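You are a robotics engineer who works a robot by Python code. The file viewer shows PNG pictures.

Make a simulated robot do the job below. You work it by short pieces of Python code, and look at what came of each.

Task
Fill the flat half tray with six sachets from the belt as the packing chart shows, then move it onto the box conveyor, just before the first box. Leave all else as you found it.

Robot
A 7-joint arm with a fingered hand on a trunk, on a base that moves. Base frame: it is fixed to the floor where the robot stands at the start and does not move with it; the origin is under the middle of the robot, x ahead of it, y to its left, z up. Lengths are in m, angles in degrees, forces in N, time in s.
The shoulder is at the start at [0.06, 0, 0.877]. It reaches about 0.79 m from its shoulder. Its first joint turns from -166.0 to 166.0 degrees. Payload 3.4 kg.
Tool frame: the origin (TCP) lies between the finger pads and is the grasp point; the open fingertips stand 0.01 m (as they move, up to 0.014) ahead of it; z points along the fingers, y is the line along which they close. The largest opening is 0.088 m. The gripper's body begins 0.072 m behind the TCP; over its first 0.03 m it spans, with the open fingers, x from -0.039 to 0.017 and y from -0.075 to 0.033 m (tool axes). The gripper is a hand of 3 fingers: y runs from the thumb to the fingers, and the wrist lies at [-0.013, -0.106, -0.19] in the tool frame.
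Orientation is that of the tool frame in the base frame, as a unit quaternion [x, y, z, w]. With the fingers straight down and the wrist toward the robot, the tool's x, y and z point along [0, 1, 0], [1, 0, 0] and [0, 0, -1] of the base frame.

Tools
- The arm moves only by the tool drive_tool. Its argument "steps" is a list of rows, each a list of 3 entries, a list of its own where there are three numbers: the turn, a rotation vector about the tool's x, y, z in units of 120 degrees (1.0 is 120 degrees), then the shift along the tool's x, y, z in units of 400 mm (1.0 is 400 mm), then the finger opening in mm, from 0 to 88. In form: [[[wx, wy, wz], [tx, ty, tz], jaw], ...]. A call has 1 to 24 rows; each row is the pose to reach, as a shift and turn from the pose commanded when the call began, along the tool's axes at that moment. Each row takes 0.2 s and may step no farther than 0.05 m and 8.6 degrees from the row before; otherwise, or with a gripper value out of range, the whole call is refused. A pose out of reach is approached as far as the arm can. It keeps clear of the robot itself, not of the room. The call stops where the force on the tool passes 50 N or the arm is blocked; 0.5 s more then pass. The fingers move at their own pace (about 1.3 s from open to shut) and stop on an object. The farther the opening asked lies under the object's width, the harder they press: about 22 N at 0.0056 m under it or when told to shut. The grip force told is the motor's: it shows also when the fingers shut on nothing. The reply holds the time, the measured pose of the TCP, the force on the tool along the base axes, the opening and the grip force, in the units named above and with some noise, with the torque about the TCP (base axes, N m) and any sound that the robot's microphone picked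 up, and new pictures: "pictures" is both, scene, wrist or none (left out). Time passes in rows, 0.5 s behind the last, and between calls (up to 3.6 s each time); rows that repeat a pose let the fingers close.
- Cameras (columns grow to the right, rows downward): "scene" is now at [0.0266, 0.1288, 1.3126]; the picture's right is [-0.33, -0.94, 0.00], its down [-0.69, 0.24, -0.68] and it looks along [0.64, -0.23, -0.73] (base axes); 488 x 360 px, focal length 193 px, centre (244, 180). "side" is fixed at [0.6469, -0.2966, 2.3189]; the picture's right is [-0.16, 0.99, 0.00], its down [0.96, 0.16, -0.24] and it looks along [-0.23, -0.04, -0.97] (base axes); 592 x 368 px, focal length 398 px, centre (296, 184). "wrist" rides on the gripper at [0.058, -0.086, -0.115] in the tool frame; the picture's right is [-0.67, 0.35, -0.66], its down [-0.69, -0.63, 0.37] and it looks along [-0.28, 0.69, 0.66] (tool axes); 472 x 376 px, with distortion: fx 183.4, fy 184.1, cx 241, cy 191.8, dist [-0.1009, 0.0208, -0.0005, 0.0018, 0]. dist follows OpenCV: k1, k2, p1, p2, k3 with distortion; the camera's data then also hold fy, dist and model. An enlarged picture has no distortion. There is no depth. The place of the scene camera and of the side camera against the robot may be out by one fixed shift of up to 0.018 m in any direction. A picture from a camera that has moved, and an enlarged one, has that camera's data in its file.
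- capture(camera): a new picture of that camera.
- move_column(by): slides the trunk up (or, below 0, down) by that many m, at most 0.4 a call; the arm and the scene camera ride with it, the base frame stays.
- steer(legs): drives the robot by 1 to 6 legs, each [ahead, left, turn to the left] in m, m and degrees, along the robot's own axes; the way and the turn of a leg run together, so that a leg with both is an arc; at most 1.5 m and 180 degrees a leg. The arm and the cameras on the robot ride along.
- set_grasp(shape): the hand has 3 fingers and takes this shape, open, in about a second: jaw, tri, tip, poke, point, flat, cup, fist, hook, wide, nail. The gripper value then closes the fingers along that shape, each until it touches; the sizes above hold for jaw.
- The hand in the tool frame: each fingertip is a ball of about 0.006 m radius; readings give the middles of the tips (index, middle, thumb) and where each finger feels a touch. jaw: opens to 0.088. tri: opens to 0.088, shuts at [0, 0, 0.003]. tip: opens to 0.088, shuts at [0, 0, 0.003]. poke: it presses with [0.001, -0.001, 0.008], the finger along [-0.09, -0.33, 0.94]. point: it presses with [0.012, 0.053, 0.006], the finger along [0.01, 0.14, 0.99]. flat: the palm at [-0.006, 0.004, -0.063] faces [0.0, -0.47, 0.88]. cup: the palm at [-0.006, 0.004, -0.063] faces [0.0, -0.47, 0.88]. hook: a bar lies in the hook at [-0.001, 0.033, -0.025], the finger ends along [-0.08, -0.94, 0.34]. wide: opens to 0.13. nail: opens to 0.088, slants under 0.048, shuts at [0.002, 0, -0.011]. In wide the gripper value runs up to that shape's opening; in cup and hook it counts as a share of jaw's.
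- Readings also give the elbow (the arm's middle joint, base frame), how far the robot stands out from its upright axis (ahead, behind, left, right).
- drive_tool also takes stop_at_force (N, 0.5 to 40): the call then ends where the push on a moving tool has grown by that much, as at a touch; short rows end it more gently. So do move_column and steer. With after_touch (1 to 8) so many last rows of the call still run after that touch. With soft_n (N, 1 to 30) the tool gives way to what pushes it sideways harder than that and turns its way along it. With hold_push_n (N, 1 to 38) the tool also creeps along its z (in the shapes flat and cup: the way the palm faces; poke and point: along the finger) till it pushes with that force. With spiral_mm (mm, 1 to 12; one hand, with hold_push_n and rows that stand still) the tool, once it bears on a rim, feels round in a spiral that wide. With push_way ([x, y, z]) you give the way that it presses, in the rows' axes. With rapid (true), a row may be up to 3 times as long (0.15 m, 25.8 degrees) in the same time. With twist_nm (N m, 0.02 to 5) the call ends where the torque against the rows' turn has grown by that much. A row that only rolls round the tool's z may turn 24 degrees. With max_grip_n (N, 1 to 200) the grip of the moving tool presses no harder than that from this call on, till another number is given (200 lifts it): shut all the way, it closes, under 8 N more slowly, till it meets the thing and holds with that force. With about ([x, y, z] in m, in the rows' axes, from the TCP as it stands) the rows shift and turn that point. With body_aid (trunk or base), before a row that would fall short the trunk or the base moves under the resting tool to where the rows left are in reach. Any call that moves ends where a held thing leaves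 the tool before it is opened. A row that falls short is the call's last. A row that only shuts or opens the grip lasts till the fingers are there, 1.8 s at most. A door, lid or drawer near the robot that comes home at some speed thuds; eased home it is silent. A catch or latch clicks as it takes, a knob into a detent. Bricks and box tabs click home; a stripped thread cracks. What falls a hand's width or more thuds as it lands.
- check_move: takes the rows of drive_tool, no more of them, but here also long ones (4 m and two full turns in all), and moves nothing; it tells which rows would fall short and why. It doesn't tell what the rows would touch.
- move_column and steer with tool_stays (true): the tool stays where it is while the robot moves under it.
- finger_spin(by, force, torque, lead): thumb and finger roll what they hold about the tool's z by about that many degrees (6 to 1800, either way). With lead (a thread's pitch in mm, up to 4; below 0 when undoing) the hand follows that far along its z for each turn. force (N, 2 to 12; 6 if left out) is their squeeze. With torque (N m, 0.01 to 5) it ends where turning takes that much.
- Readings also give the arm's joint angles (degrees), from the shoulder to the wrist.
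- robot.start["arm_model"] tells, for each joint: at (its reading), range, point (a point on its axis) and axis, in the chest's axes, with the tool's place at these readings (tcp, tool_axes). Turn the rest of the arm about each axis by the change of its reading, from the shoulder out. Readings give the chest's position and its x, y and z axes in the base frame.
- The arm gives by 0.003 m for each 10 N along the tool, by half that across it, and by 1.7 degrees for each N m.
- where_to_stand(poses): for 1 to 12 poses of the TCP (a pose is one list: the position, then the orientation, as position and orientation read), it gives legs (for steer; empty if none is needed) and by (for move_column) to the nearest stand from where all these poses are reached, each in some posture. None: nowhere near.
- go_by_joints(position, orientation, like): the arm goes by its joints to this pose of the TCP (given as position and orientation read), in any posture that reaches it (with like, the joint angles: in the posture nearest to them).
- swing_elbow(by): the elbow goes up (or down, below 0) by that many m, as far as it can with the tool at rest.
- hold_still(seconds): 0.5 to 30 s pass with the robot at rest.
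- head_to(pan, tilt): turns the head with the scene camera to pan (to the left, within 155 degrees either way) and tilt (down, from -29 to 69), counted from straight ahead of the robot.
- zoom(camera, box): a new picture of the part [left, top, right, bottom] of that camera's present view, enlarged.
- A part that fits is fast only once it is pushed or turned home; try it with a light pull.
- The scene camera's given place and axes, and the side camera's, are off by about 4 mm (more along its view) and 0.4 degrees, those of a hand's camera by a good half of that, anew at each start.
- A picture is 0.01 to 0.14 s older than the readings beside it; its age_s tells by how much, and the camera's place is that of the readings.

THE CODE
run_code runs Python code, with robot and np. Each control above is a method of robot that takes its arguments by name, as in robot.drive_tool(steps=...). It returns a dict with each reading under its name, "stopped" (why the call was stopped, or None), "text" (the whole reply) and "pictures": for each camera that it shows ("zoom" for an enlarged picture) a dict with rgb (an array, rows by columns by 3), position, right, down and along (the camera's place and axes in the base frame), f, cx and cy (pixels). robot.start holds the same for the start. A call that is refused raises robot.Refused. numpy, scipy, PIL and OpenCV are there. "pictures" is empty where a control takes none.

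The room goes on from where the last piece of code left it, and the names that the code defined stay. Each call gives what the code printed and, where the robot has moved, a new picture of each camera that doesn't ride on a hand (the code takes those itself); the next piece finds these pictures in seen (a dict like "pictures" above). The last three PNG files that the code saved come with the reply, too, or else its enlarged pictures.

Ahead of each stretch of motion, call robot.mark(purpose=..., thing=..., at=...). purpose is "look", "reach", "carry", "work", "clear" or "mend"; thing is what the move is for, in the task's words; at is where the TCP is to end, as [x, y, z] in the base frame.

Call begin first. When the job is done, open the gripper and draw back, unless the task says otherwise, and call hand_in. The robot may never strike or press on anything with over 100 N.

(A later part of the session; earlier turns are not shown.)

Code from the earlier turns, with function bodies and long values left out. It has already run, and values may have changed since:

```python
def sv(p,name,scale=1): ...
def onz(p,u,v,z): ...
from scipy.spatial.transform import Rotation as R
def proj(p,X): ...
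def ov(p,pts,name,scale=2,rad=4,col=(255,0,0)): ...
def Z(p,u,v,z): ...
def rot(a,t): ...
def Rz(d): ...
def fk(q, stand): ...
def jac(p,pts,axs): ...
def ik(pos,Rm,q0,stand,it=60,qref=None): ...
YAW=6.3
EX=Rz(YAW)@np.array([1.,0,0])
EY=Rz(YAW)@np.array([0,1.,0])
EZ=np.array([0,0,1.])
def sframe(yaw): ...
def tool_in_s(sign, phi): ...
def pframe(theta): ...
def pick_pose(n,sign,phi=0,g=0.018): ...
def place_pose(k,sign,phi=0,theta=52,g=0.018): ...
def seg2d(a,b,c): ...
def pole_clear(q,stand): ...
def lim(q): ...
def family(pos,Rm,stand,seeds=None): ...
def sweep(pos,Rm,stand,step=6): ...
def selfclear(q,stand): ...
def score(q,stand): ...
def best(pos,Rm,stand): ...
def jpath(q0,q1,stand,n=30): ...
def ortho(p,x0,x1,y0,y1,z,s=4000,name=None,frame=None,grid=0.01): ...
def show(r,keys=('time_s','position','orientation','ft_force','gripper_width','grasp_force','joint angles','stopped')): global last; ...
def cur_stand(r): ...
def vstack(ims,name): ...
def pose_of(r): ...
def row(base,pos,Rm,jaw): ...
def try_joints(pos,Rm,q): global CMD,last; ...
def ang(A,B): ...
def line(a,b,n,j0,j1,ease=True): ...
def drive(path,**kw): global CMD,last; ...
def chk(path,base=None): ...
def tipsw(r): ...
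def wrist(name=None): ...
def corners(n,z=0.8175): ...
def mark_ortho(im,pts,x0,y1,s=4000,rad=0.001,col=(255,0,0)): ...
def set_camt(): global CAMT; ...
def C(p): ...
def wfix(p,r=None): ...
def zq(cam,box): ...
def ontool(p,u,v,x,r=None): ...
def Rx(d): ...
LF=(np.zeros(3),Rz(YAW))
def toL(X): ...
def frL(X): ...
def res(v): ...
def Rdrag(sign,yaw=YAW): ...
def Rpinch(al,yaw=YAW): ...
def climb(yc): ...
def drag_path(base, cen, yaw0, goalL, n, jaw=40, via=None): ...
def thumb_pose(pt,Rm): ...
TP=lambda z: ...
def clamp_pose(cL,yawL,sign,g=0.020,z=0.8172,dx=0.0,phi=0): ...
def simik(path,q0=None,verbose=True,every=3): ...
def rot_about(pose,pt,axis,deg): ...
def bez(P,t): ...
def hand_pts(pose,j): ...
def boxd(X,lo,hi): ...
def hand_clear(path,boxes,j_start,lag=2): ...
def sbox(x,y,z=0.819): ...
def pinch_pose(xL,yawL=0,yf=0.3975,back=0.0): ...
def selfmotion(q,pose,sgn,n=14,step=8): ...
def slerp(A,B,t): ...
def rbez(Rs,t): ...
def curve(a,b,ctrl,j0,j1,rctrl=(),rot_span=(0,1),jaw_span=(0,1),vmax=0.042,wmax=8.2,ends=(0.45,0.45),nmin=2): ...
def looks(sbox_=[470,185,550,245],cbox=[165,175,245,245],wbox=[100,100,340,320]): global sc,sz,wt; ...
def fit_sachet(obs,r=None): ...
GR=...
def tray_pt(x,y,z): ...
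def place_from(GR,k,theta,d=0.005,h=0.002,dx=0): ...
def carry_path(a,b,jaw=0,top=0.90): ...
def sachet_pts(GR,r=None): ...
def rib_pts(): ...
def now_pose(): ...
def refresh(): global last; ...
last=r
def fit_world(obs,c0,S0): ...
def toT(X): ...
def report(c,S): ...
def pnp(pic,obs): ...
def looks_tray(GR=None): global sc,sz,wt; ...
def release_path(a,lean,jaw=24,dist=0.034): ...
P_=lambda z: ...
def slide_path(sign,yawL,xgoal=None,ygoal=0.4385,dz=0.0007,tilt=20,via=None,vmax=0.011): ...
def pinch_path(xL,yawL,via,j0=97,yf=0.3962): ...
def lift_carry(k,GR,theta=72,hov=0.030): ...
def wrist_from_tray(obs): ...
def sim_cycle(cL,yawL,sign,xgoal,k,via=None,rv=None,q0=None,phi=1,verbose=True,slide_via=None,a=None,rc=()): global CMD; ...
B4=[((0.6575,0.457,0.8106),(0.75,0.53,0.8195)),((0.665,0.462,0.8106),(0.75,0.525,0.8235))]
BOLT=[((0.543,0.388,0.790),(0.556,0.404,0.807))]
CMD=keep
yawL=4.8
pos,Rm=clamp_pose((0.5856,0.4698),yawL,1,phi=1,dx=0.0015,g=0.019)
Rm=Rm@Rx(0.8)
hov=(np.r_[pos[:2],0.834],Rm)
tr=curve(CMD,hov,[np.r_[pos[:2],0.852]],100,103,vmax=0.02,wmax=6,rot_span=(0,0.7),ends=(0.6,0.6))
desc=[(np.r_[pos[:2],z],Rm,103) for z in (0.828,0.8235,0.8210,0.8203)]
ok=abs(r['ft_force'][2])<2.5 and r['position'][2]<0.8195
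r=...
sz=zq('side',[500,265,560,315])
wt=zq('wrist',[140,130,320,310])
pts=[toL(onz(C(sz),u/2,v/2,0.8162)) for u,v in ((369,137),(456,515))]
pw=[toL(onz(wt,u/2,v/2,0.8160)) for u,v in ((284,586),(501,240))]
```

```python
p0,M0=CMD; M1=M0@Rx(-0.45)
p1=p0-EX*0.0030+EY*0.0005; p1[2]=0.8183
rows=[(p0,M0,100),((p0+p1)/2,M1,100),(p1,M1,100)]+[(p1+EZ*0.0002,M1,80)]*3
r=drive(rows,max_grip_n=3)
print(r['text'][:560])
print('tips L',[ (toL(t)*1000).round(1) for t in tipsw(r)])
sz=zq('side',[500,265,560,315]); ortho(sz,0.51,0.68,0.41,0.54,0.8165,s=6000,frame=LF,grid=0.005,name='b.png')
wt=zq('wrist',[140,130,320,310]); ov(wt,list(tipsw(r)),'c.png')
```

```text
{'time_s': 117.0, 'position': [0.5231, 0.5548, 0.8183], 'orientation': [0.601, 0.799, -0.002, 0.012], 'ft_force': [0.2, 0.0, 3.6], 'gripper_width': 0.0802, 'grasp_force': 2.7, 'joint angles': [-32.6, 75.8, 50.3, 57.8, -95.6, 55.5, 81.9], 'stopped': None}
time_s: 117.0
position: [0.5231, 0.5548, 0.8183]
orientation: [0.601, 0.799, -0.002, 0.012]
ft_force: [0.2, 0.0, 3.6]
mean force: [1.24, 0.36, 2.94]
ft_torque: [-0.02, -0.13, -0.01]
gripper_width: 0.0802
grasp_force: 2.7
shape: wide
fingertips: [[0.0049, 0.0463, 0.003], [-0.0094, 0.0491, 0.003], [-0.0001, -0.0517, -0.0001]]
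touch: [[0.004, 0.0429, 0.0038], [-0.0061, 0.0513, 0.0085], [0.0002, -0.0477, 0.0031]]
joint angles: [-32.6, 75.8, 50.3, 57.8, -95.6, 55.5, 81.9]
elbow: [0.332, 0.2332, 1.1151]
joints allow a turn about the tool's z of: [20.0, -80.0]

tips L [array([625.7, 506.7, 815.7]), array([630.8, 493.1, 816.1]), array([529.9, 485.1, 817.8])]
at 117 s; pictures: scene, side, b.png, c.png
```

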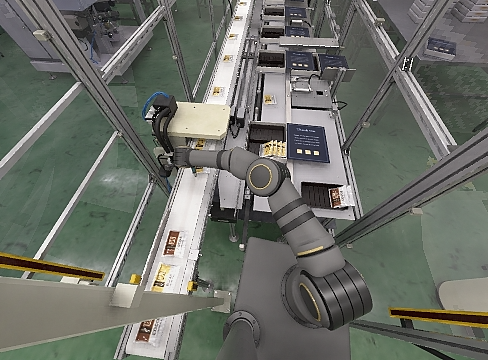

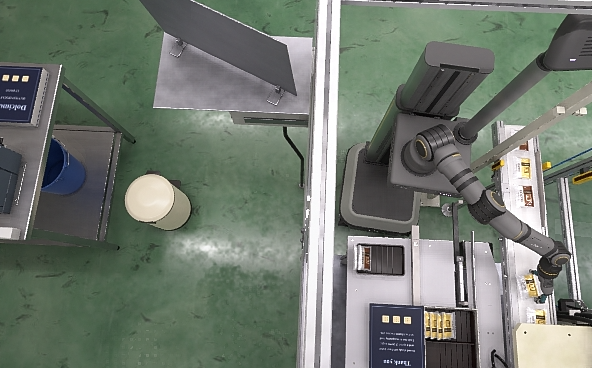

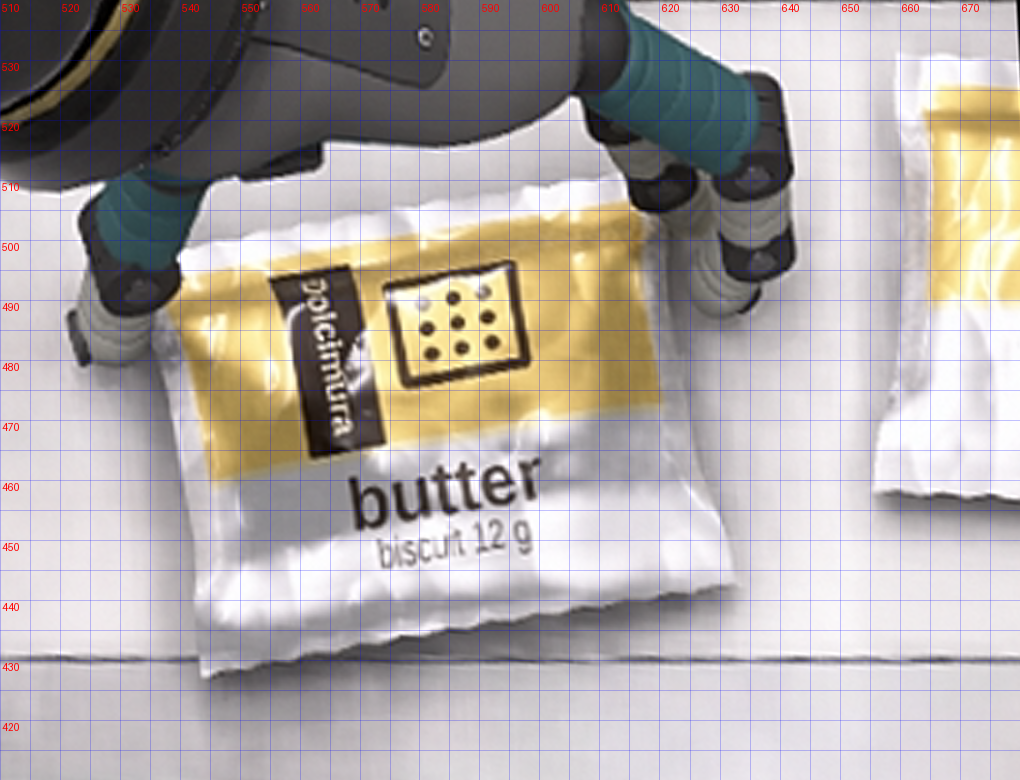

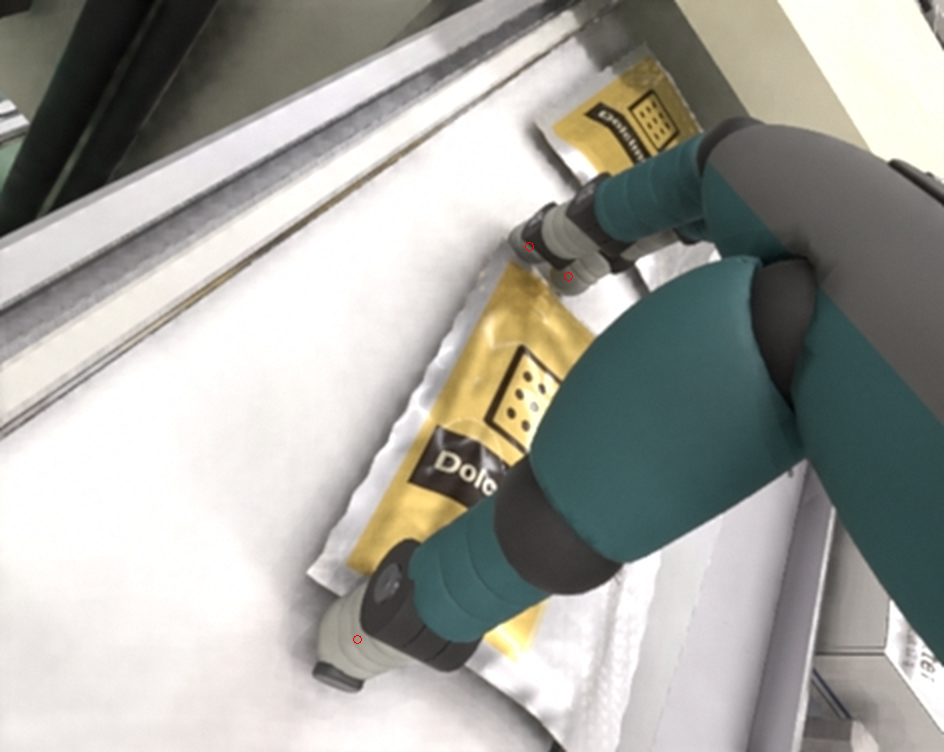

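```python
p0,M0=CMD; L0=toL(p0); rd=toL(np.array(r['position'])); print(L0,rd)
M1=Rz(-9.9)@M0@Rx(-0.6)
goalL=np.array([0.5915,0.4430])+(L0-rd)[:2]
pull=curve(CMD,(frL([goalL[0],goalL[1],p0[2]]),M1),[],80,80,vmax=0.008,wmax=4,ends=(0.4,0.4),rot_span=(0,0.45))
pull2=[]
for w in pull:
    y=toL(w[0])[1]-(L0-rd)[1]; dz=0.0002+0.0026*np.clip((0.460-y)/0.013,0,1)
    pull2.append((w[0]+EZ*dz,w[1],80)); print((toL(pull2[-1][0])*1000).round(1))
robot.mark(purpose='work',thing='butter sachet 3: slide it over the belt edge',at=pull2[-1][0].tolist())
r=drive(pull2,max_grip_n=3)
print(r['text'][:560])
print('tips L',[ (toL(t)*1000).round(1) for t in tipsw(r)])
sz=zq('side',[490,258,560,318]); ortho(sz,0.51,0.68,0.36,0.50,0.819,s=6000,frame=LF,grid=0.005,name='b.png')
wt=zq('wrist',[120,110,340,330]); ov(wt,list(tipsw(r)),'c.png')
```

```text
[0.5817 0.4938 0.8185] [0.5808 0.494  0.8183]
[582.3 491.  818.7]
[583.4 485.7 818.7]
[584.9 478.8 818.7]
[586.3 471.8 818.7]
[587.8 464.8 818.7]
[589.3 457.8 819.1]
[590.7 450.8 820.5]
[591.8 445.5 821.3]
[592.4 442.7 821.3]
{'time_s': 119.2, 'position': [0.539, 0.5062, 0.8197], 'orientation': [0.666, 0.746, 0.002, 0.013], 'ft_force': [0.3, 1.9, 1.3], 'gripper_width': 0.0835, 'grasp_force': 2.7, 'joint angles': [-26.1, 71.7, 49.5, 67.9, -97.8, 59.0, 93.6], 'stopped': None}
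time_s: 119.2
position: [0.539, 0.5062, 0.8197]
orientation: [0.666, 0.746, 0.002, 0.013]
ft_force: [0.3, 1.9, 1.3]
ft_torque: [0.02, 0.04, 0.06]
gripper_width: 0.0835
grasp_force: 2.7
shape: wide
fingertips: [[0.0051, 0.0445, 0.0042], [-0.0077, 0.0464, 0.0022], [-0.0004, -0.0502, 0.0011]]
touch: [[0.005, 0.0412, 0.0047], [-0.0097, 0.0453, 0.0069], [-0.0007, -0.0451, 0.0028]]
joint angles: [-26.1, 71.7, 49.5, 67.9, -97.8, 59.0, 93.6]
elbow: [0.347, 0.2094, 1.1307]
joints allow a turn about the tool's z of: [30.0, -100.0]
trunk travel left (down, up): [-0
tips L [array([635.9, 449.2, 816.3]), array([637.8, 436.4, 818.6]), array([541.1, 443.4, 817.6])]
at 119 s; pictures: scene, side, b.png, c.png
```

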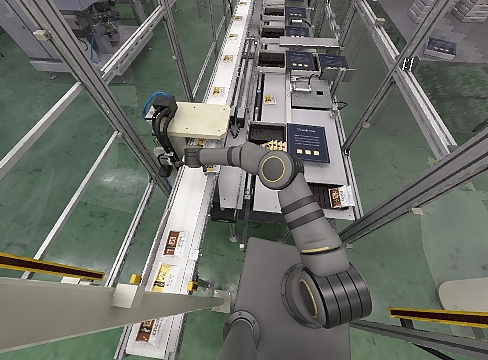

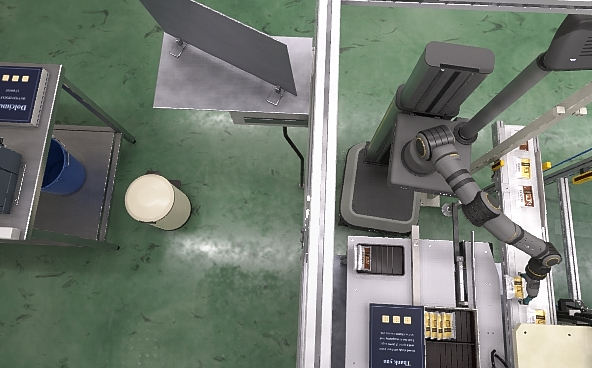

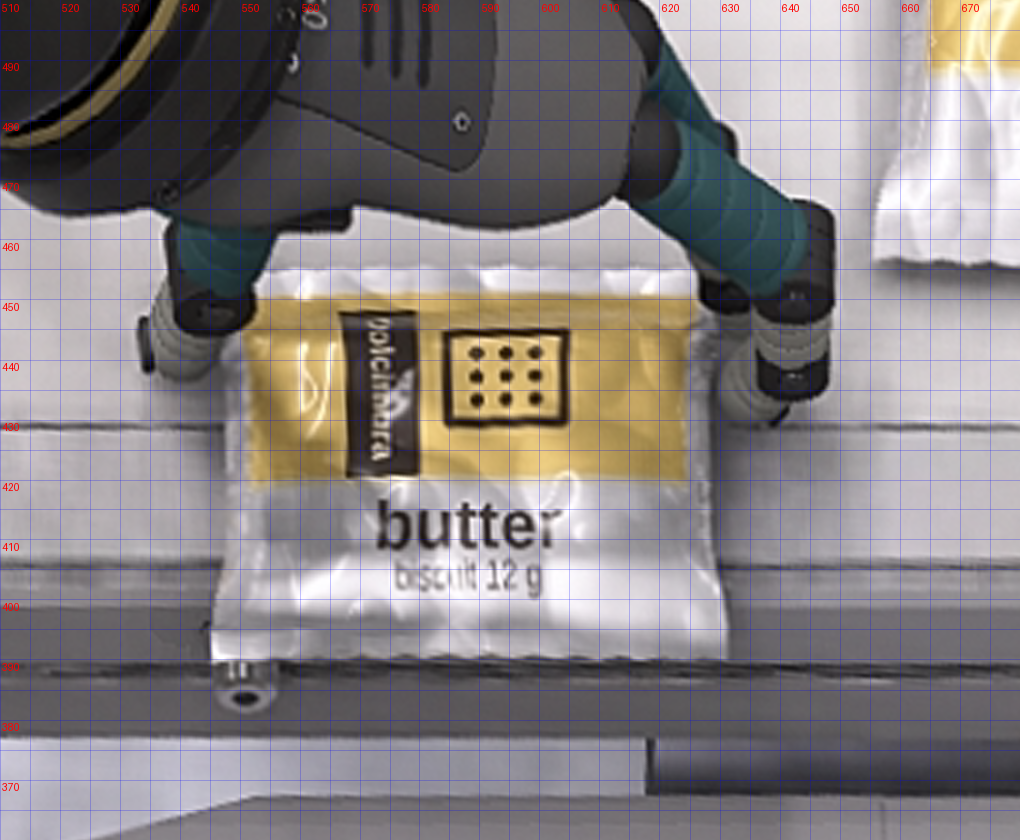

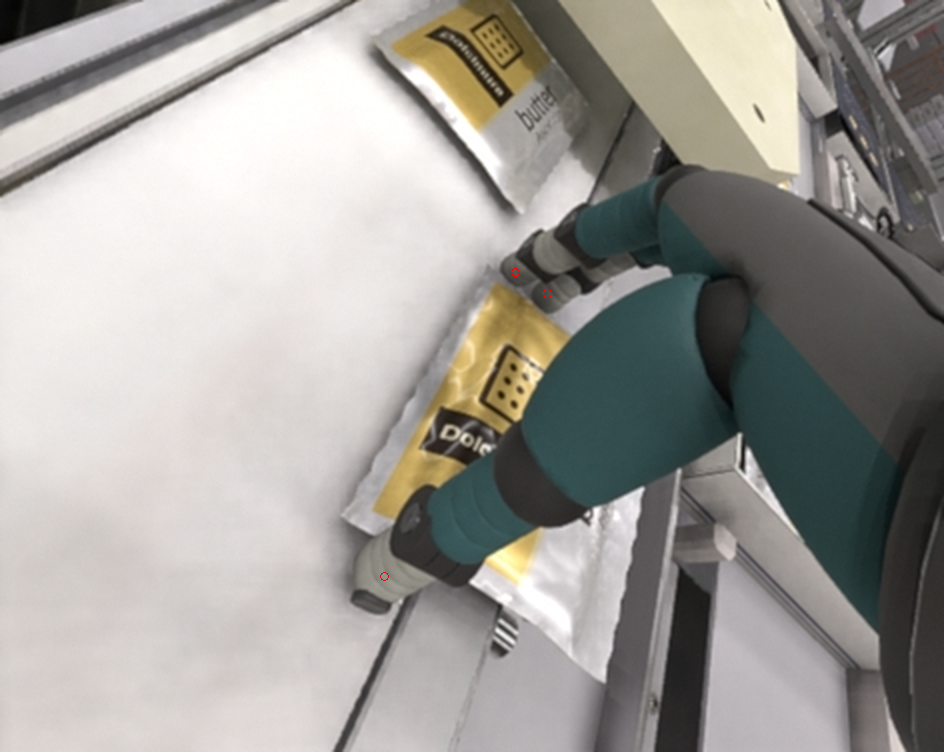

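```python
b=CMD; g=b[0]+b[1]@np.array([0.002,0,0.0025]); out=[]
for i,dg in enumerate((5,11,16)):
    p_,M_=rot_about(b,g,EX,dg); out.append((p_+EZ*0.0008*(i+1)-EY*0.0006*(i+1),M_,80))
p_=out[-1][0]
out+=[(p_,M_,99),(p_+EZ*0.009,M_,99),(p_+EZ*0.025,M_,99)]
r=drive(out,max_grip_n=3)
sz=zq('side',[490,258,560,318]); ortho(sz,0.51,0.68,0.36,0.50,0.819,s=6000,frame=LF,grid=0.005,name='b.png')
wt=zq('wrist',[100,110,340,340]); sv(wt,'c.png',2)
sc=zq('scene',[180,135,240,190]); ortho(sc,0.51,0.68,0.36,0.50,0.819,s=6000,frame=LF,grid=0.005,name='a.png')
```

```text
{'time_s': 121.8, 'position': [0.5399, 0.5029, 0.8447], 'orientation': [0.665, 0.735, 0.091, -0.089], 'ft_force': [-0.4, -0.5, -0.1], 'gripper_width': 0.0962, 'grasp_force': 0.0, 'joint angles': [-14.4, 64.8, 52.7, 83.2, -103.9, 46.0, 109.0], 'stopped': None}
at 122 s; pictures: scene, side, b.png, c.png, a.png
```

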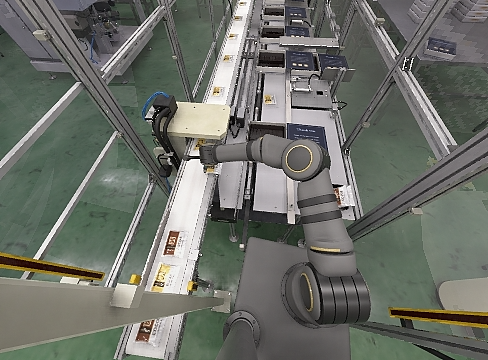

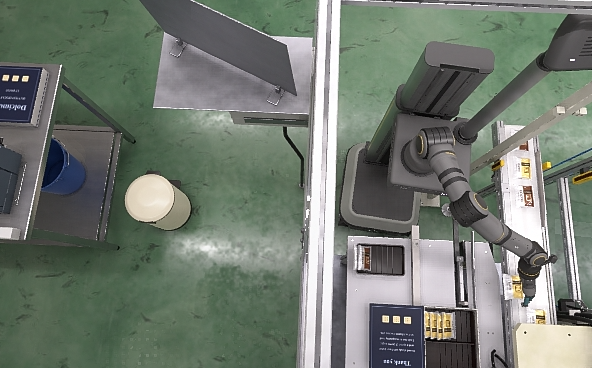

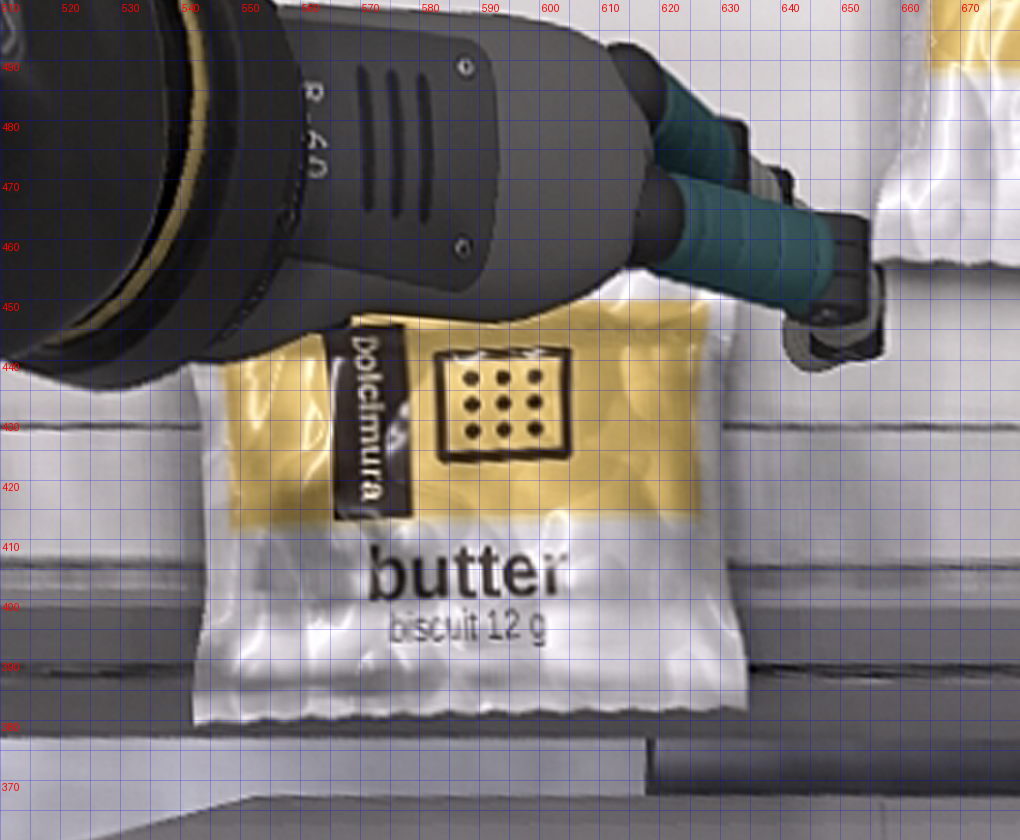

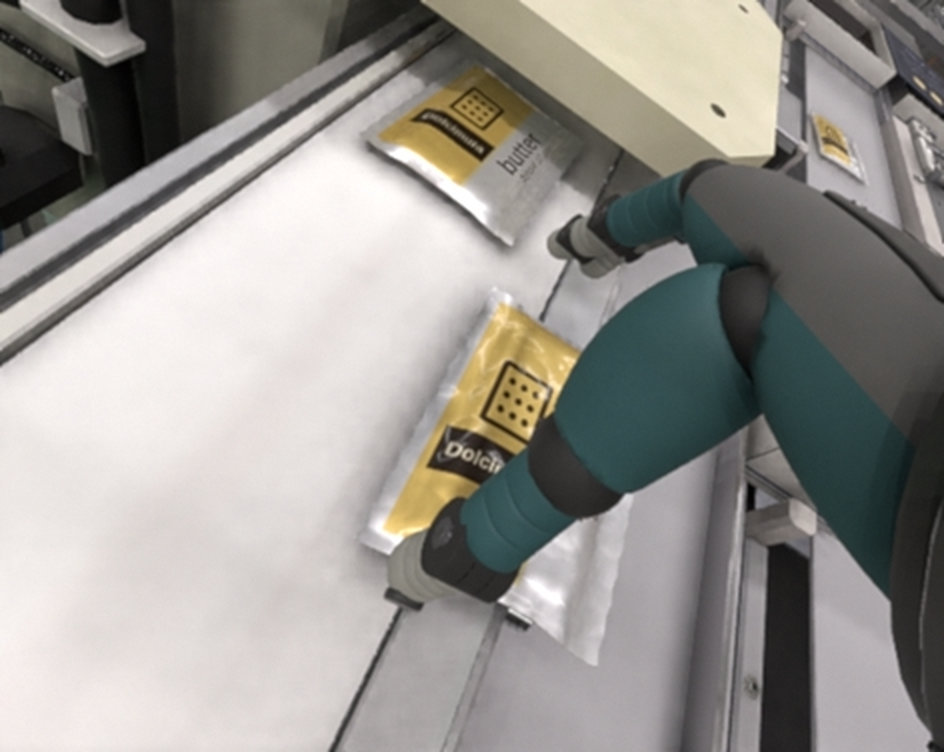

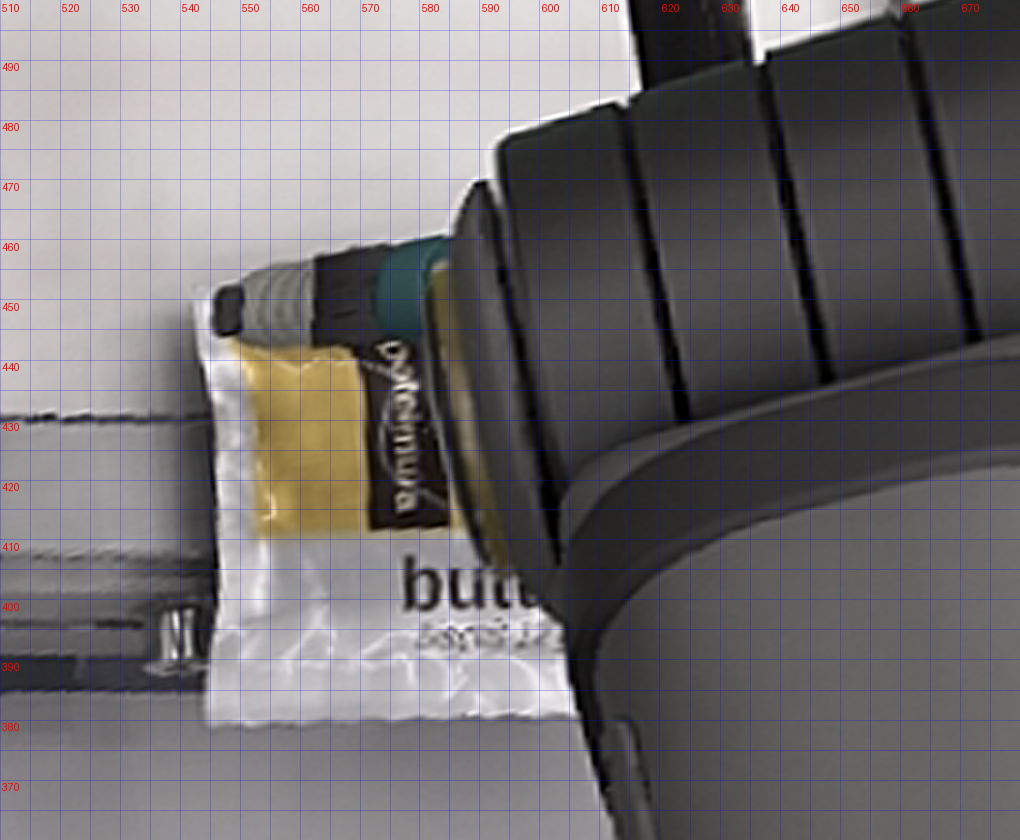

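```python
pp=pinch_path(0.590,1.0,[Rpinch(60,YAW+35)],j0=99)
sb=[sbox(0.5875,0.417)]
print(len(pp),hand_clear(pp,sb,96),hand_clear(pp,BOLT,96),hand_clear(pp,B4,96))
print(chk(pp)); qs=simik(pp,every=4)
robot.mark(purpose='reach',thing='butter sachet 3: its overhanging edge',at=pp[-1][0].tolist())
r=drive(pp[:-6])
print('off L',((toL(np.array(r['position']))-toL(CMD[0]))*1000).round(1)); refresh()
print('tips L',[ (toL(t)*1000).round(1) for t in tipsw(r)])
sz=zq('side',[480,258,550,318]); ov(C(sz),tipsw(last),'b.png')
wt=zq('wrist',[100,110,340,340]); ov(wt,tipsw(last),'c.png')
```

```text
21 [14 15 16 18 19 20 19 19 19 19 19 19 18 16 11  7  5  8 10 -6 -6] [50 53 56 59 62 59 57 55 53 51 49 46 41 36 29 25 21 19 19 17 17] [ 29  37  47  57  67  75  83  90  97 102 107 110 110 108  99  94  88  82  78  78  79]
every row is in reach
fingertips at the last pose, as now bent (base frame): [[0.549, 0.44, 0.771], [0.536, 0.435, 0.768], [0.539, 0.482, 0.87]]
0 [ -14.   65.   54.   82. -100.   48.  108.] err 0.0000 pole 0.249 elb [0.36 0.16 1.16] wr [0.44 0.43 1.03]
4 [-13.  68.  60.  70. -79.  63. 109.] err 0.0000 pole 0.249 elb [0.36 0.16 1.15] wr [0.48 0.44 1.07]
8 [ -5.  72.  65.  67. -65.  68. 119.] err 0.0000 pole 0.250 elb [0.38 0.13 1.14] wr [0.53 0.39 1.08]
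12 [ 10.  77.  69.  78. -56.  55. 134.] err 0.0000 pole 0.250 elb [0.39 0.06 1.12] wr [0.55 0.31 1.04]
16 [  8.  81.  68.  77. -56.  49. 137.] err 0.0000 pole 0.250 elb [0.39 0.07 1.1 ] wr [0.55 0.32 1.  ]
20 [  6.  82.  67.  75. -56.  48. 138.] err 0.0000 pole 0.250 elb [0.39 0.08 1.09] wr [0.55 0.33 1.  ]
{'time_s': 125.5, 'position': [0.5464, 0.4336, 0.8305], 'orientation': [0.842, 0.05, -0.035, -0.537], 'ft_force': [-0.5, 0.2, -0.1], 'gripper_width': 0.038, 'grasp_force': 0.1, 'joint angles': [11.4, 80.2, 68.6, 79.2, -55.4, 49.2, 136.4], 'stopped': None}
off L [ 0.2 -0.5 -2.2]
at rest [0.5473 0.4342 0.8321] vs reading [0.9 0.6 1.6] vs cmd [ 1.2  0.1 -0.6]
tips L [array([595.3, 364.5, 805.5]), array([581.9, 362.8, 806.5]), array([590.7, 384.6, 853.5])]
at 125 s; pictures: scene, side, b.png, c.png
```

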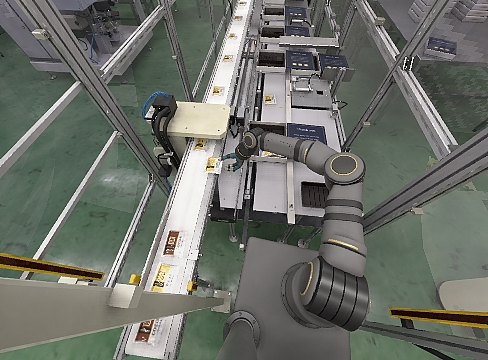

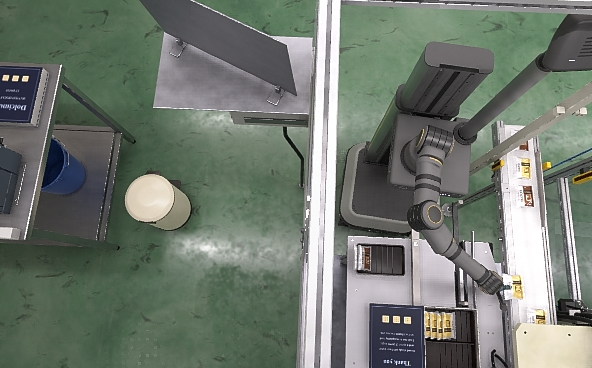

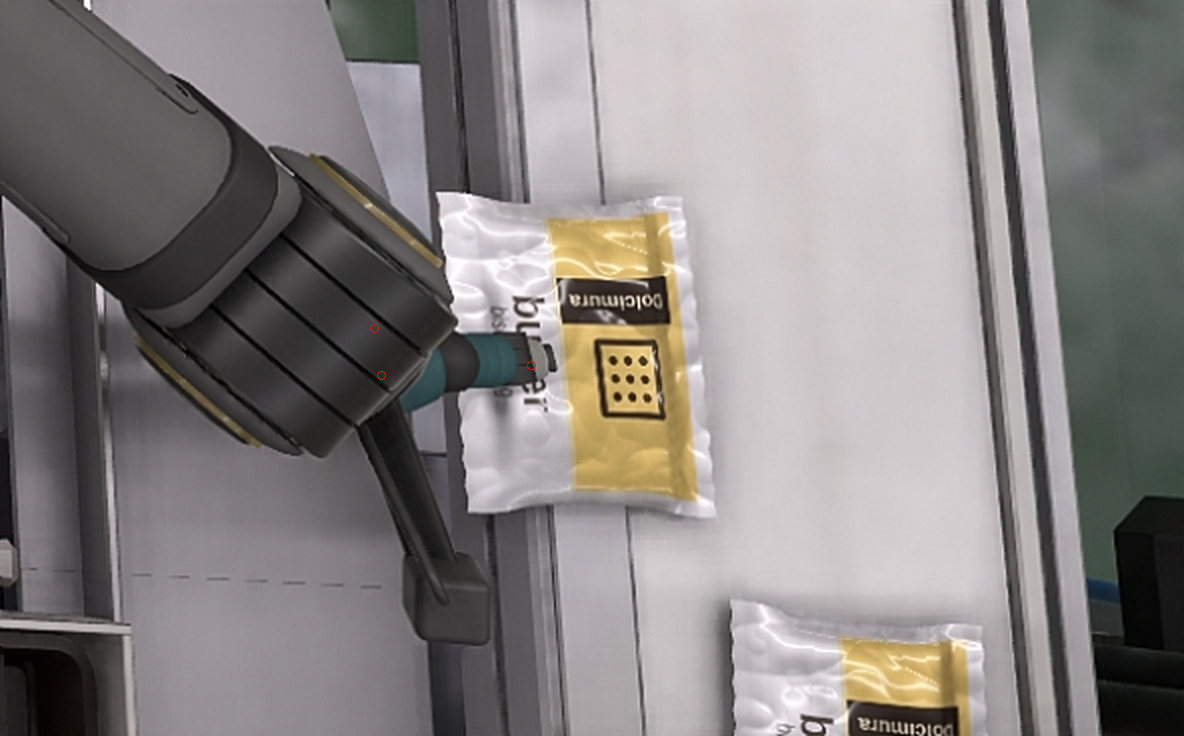

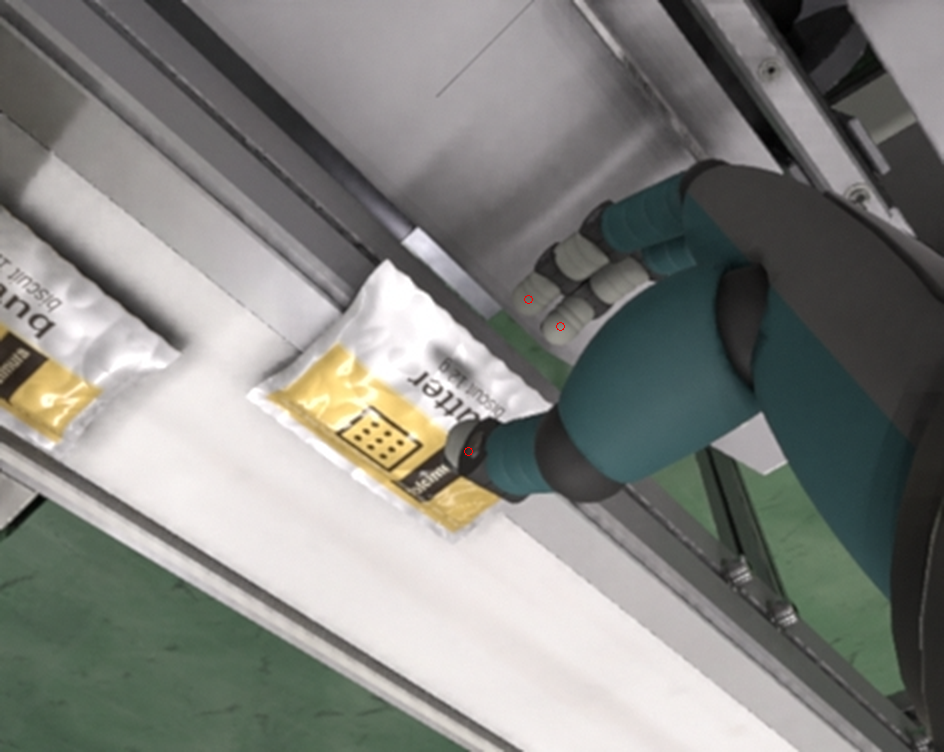

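```python
rest=[(w[0]+EZ*0.0005,w[1],w[2]) for w in pp[-6:]]
r=drive(rest,max_grip_n=4)
print(r['text'][:560])
print('tips L',[ (toL(t)*1000).round(1) for t in tipsw(r)])
sz=zq('side',[480,258,550,318]); ortho(sz,0.51,0.68,0.36,0.50,0.819,s=6000,frame=LF,grid=0.005,name='b.png')
wt=zq('wrist',[100,110,340,340]); ov(wt,sachet_pts(GR),'c.png')
```

```text
{'time_s': 128.5, 'position': [0.5423, 0.461, 0.8197], 'orientation': [0.843, 0.049, -0.034, -0.535], 'ft_force': [0.4, -1.5, 1.1], 'gripper_width': 0.0031, 'grasp_force': 3.9, 'joint angles': [5.9, 81.6, 67.1, 75.0, -55.4, 48.2, 137.5], 'stopped': None}
time_s: 128.5
position: [0.5423, 0.461, 0.8197]
orientation: [0.843, 0.049, -0.034, -0.535]
ft_force: [0.4, -1.5, 1.1]
mean force: [0.23, -1.01, 0.24]
ft_torque: [0.0, 0.01, -0.01]
gripper_width: 0.0031
grasp_force: 3.9
shape: wide
fingertips: [[0.0043, 0.005, 0.0044], [-0.0093, 0.006, 0.0017], [0.0005, -0.0133, 0.0034]]
touch: [[0.0064, 0.0031, 0.0029], [-0.0091, 0.0007, 0.002], [-0.0003, -0.0092, 0.0037]]
joint angles: [5.9, 81.6, 67.1, 75.0, -55.4, 48.2, 137.5]
elbow: [0.3908, 0.0779, 1.0872]
joints allow a turn about the tool's z of: [50.0, -40.0]
tr
tips L [array([593.9, 400.6, 813.3]), array([580.3, 397.6, 813.6]), array([590.1, 407.4, 830.3])]
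at 129 s; pictures: scene, side, b.png, c.png
```

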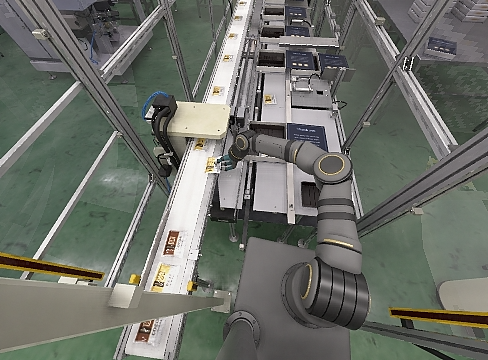

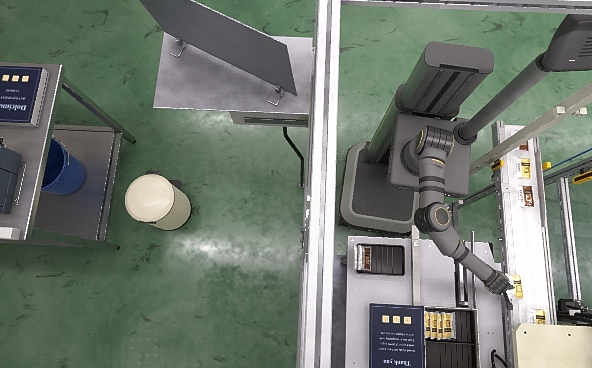

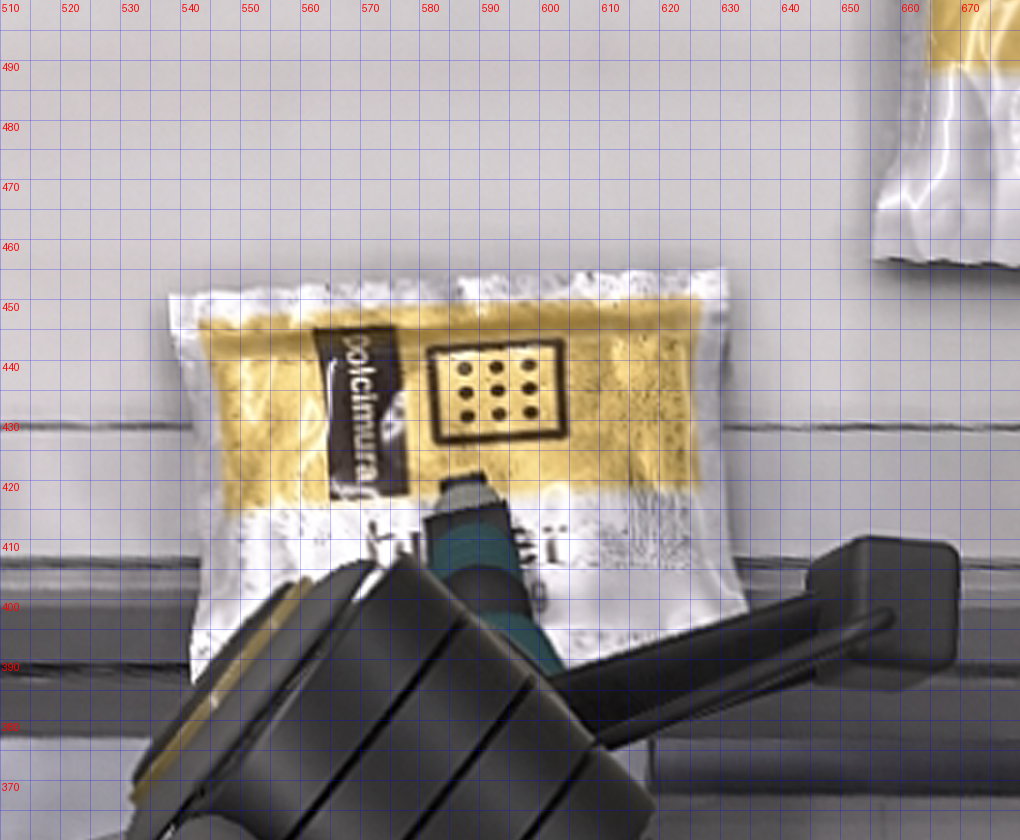

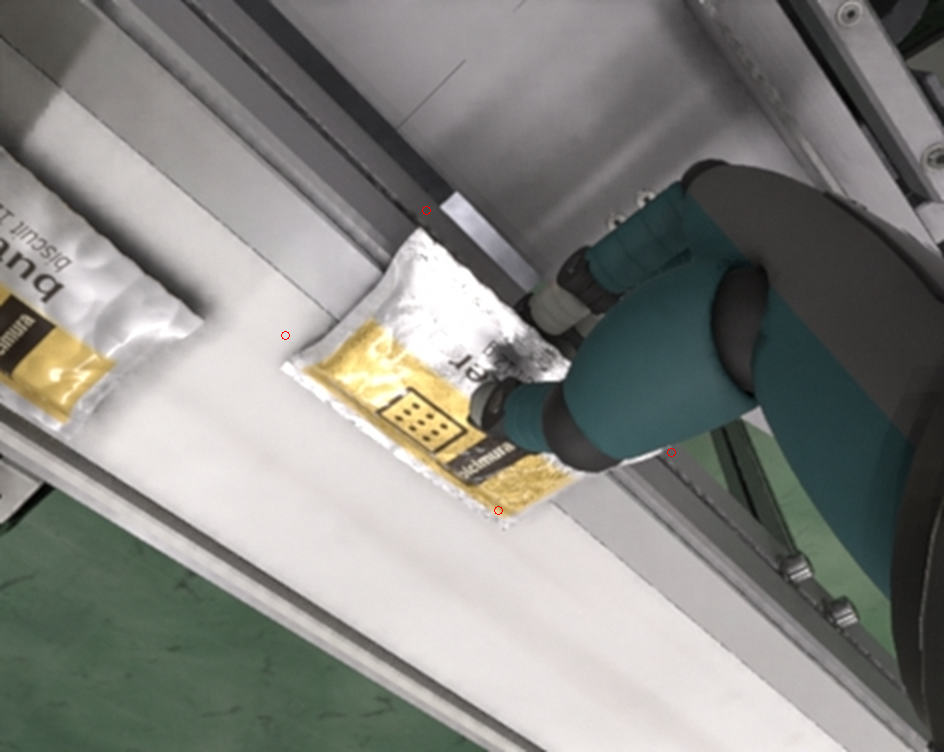

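```python
def o2px(pic,x,y,z): return tuple(proj(C(pic),frL([x,y,z]))*2)
obs=[('c+',wt,281,369),('w+',wt,419,228),('c-',wt,503,526),('c-',sz,*o2px(sz,0.538,0.451,0.819)),('c+',sz,*o2px(sz,0.631,0.4553,0.819)),('w-',sz,*o2px(sz,0.5418,0.386,0.819))]
p,M=pose_of(last); c,S=fit_world(obs,p+M@GR[0],M@GR[1])
GR3=(M.T@(c-p),M.T@S); print(GR3, np.degrees(R.from_matrix(GR[1].T@GR3[1]).as_rotvec()))
path,plc=lift_carry(2,GR3); print(len(path),chk(path)); qs=simik(path,every=4)
```

```text
res [ 0.8  0.2  0.   1.4 -0.8  0.6 -0.3  0.9 -0.3  0.  -0.7  0.7]
(array([-0.0025, -0.0061,  0.0231]), array([[ 0.9989, -0.0475,  0.0028],
       [-0.0101, -0.2686, -0.9632],
       [ 0.0465,  0.9621, -0.2687]])) [ 6.0747 -1.0997  3.0149]
19 every row is in reach
fingertips at the last pose, as now bent (base frame): [[0.524, -0.049, 0.841], [0.51, -0.051, 0.842], [0.517, -0.031, 0.843]]
0 [  6.  81.  67.  75. -55.  49. 137.] err 0.0000 pole 0.251 elb [0.39 0.08 1.09] wr [0.55 0.33 1.  ]
4 [ 10.  72.  68.  81. -54.  56. 141.] err 0.0000 pole 0.251 elb [0.38 0.06 1.14] wr [0.54 0.32 1.06]
8 [ 28.  56.  69.  98. -55.  64. 140.] err 0.0000 pole 0.251 elb [ 0.34 -0.    1.2 ] wr [0.52 0.23 1.1 ]
12 [ 44.  46.  67. 110. -60.  67. 134.] err 0.0000 pole 0.251 elb [ 0.29 -0.04  1.24] wr [0.51 0.14 1.1 ]
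16 [ 51.  41.  56. 116. -77.  64. 134.] err 0.0000 pole 0.251 elb [ 0.27 -0.05  1.25] wr [0.49 0.06 1.06]
18 [ 48.  43.  51. 116. -84.  65. 139.] err 0.0000 pole 0.251 elb [ 0.28 -0.05  1.24] wr [0.49 0.05 1.04]
at 129 s; pictures: scene, side
```

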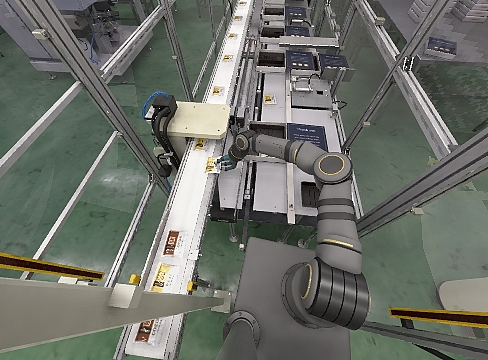

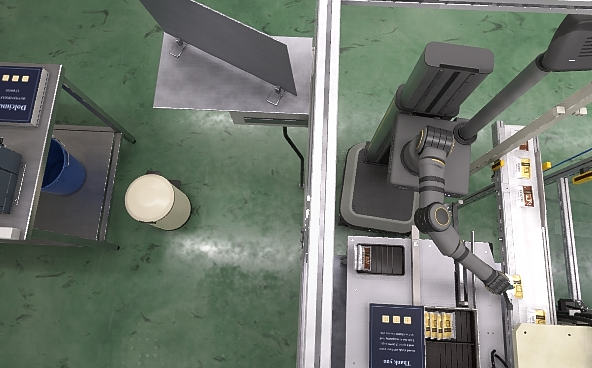

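```python
GRc=(np.array([-0.002,-0.0052,0.020]),GR3[1]@Rx(-5))
print(GRc[1])
path,plc=lift_carry(2,GRc)
robot.mark(purpose='carry',thing='butter sachet 3 into the tray',at=plc[0].tolist())
r=drive(path,max_grip_n=4)
print(r['text'][:500])
looks_tray(GRc)
```

```text
[[ 0.9989 -0.0476 -0.0014]
 [-0.0101 -0.1836 -0.9829]
 [ 0.0465  0.9818 -0.1839]]
{'time_s': 133.2, 'position': [0.5185, -0.0449, 0.8439], 'orientation': [0.997, 0.047, 0.017, -0.066], 'ft_force': [0.5, 0.2, 0.3], 'gripper_width': 0.0023, 'grasp_force': 3.9, 'joint angles': [53.6, 45.2, 54.3, 115.5, -82.4, 63.1, 134.5], 'stopped': None}
time_s: 133.2
position: [0.5185, -0.0449, 0.8439]
orientation: [0.997, 0.047, 0.017, -0.066]
ft_force: [0.5, 0.2, 0.3]
ft_torque: [-0.01, 0.02, 0.01]
gripper_width: 0.0023
grasp_force: 3.9
shape: wide
fingertips: [[0.0059, 0.0043, 0.0034], [-0.0093, 0.006, 0.0017], [-0.0008, -0.0133, 0.0028]]
touch: [[0.0041, -0.0008, 0.0029], [-0.0094, 0.0019, 0.0026], [0.0003, -0.0097, 0.0032]]
joint angles: [53.6, 45.2, 54.3, 115.5, -82.4, 63.1, 134.5]
elbow: [0.266, -0.0719, 1.2381]
joints allow a turn about
at 133 s; pictures: scene, side, b.png, c.png, a.png
```

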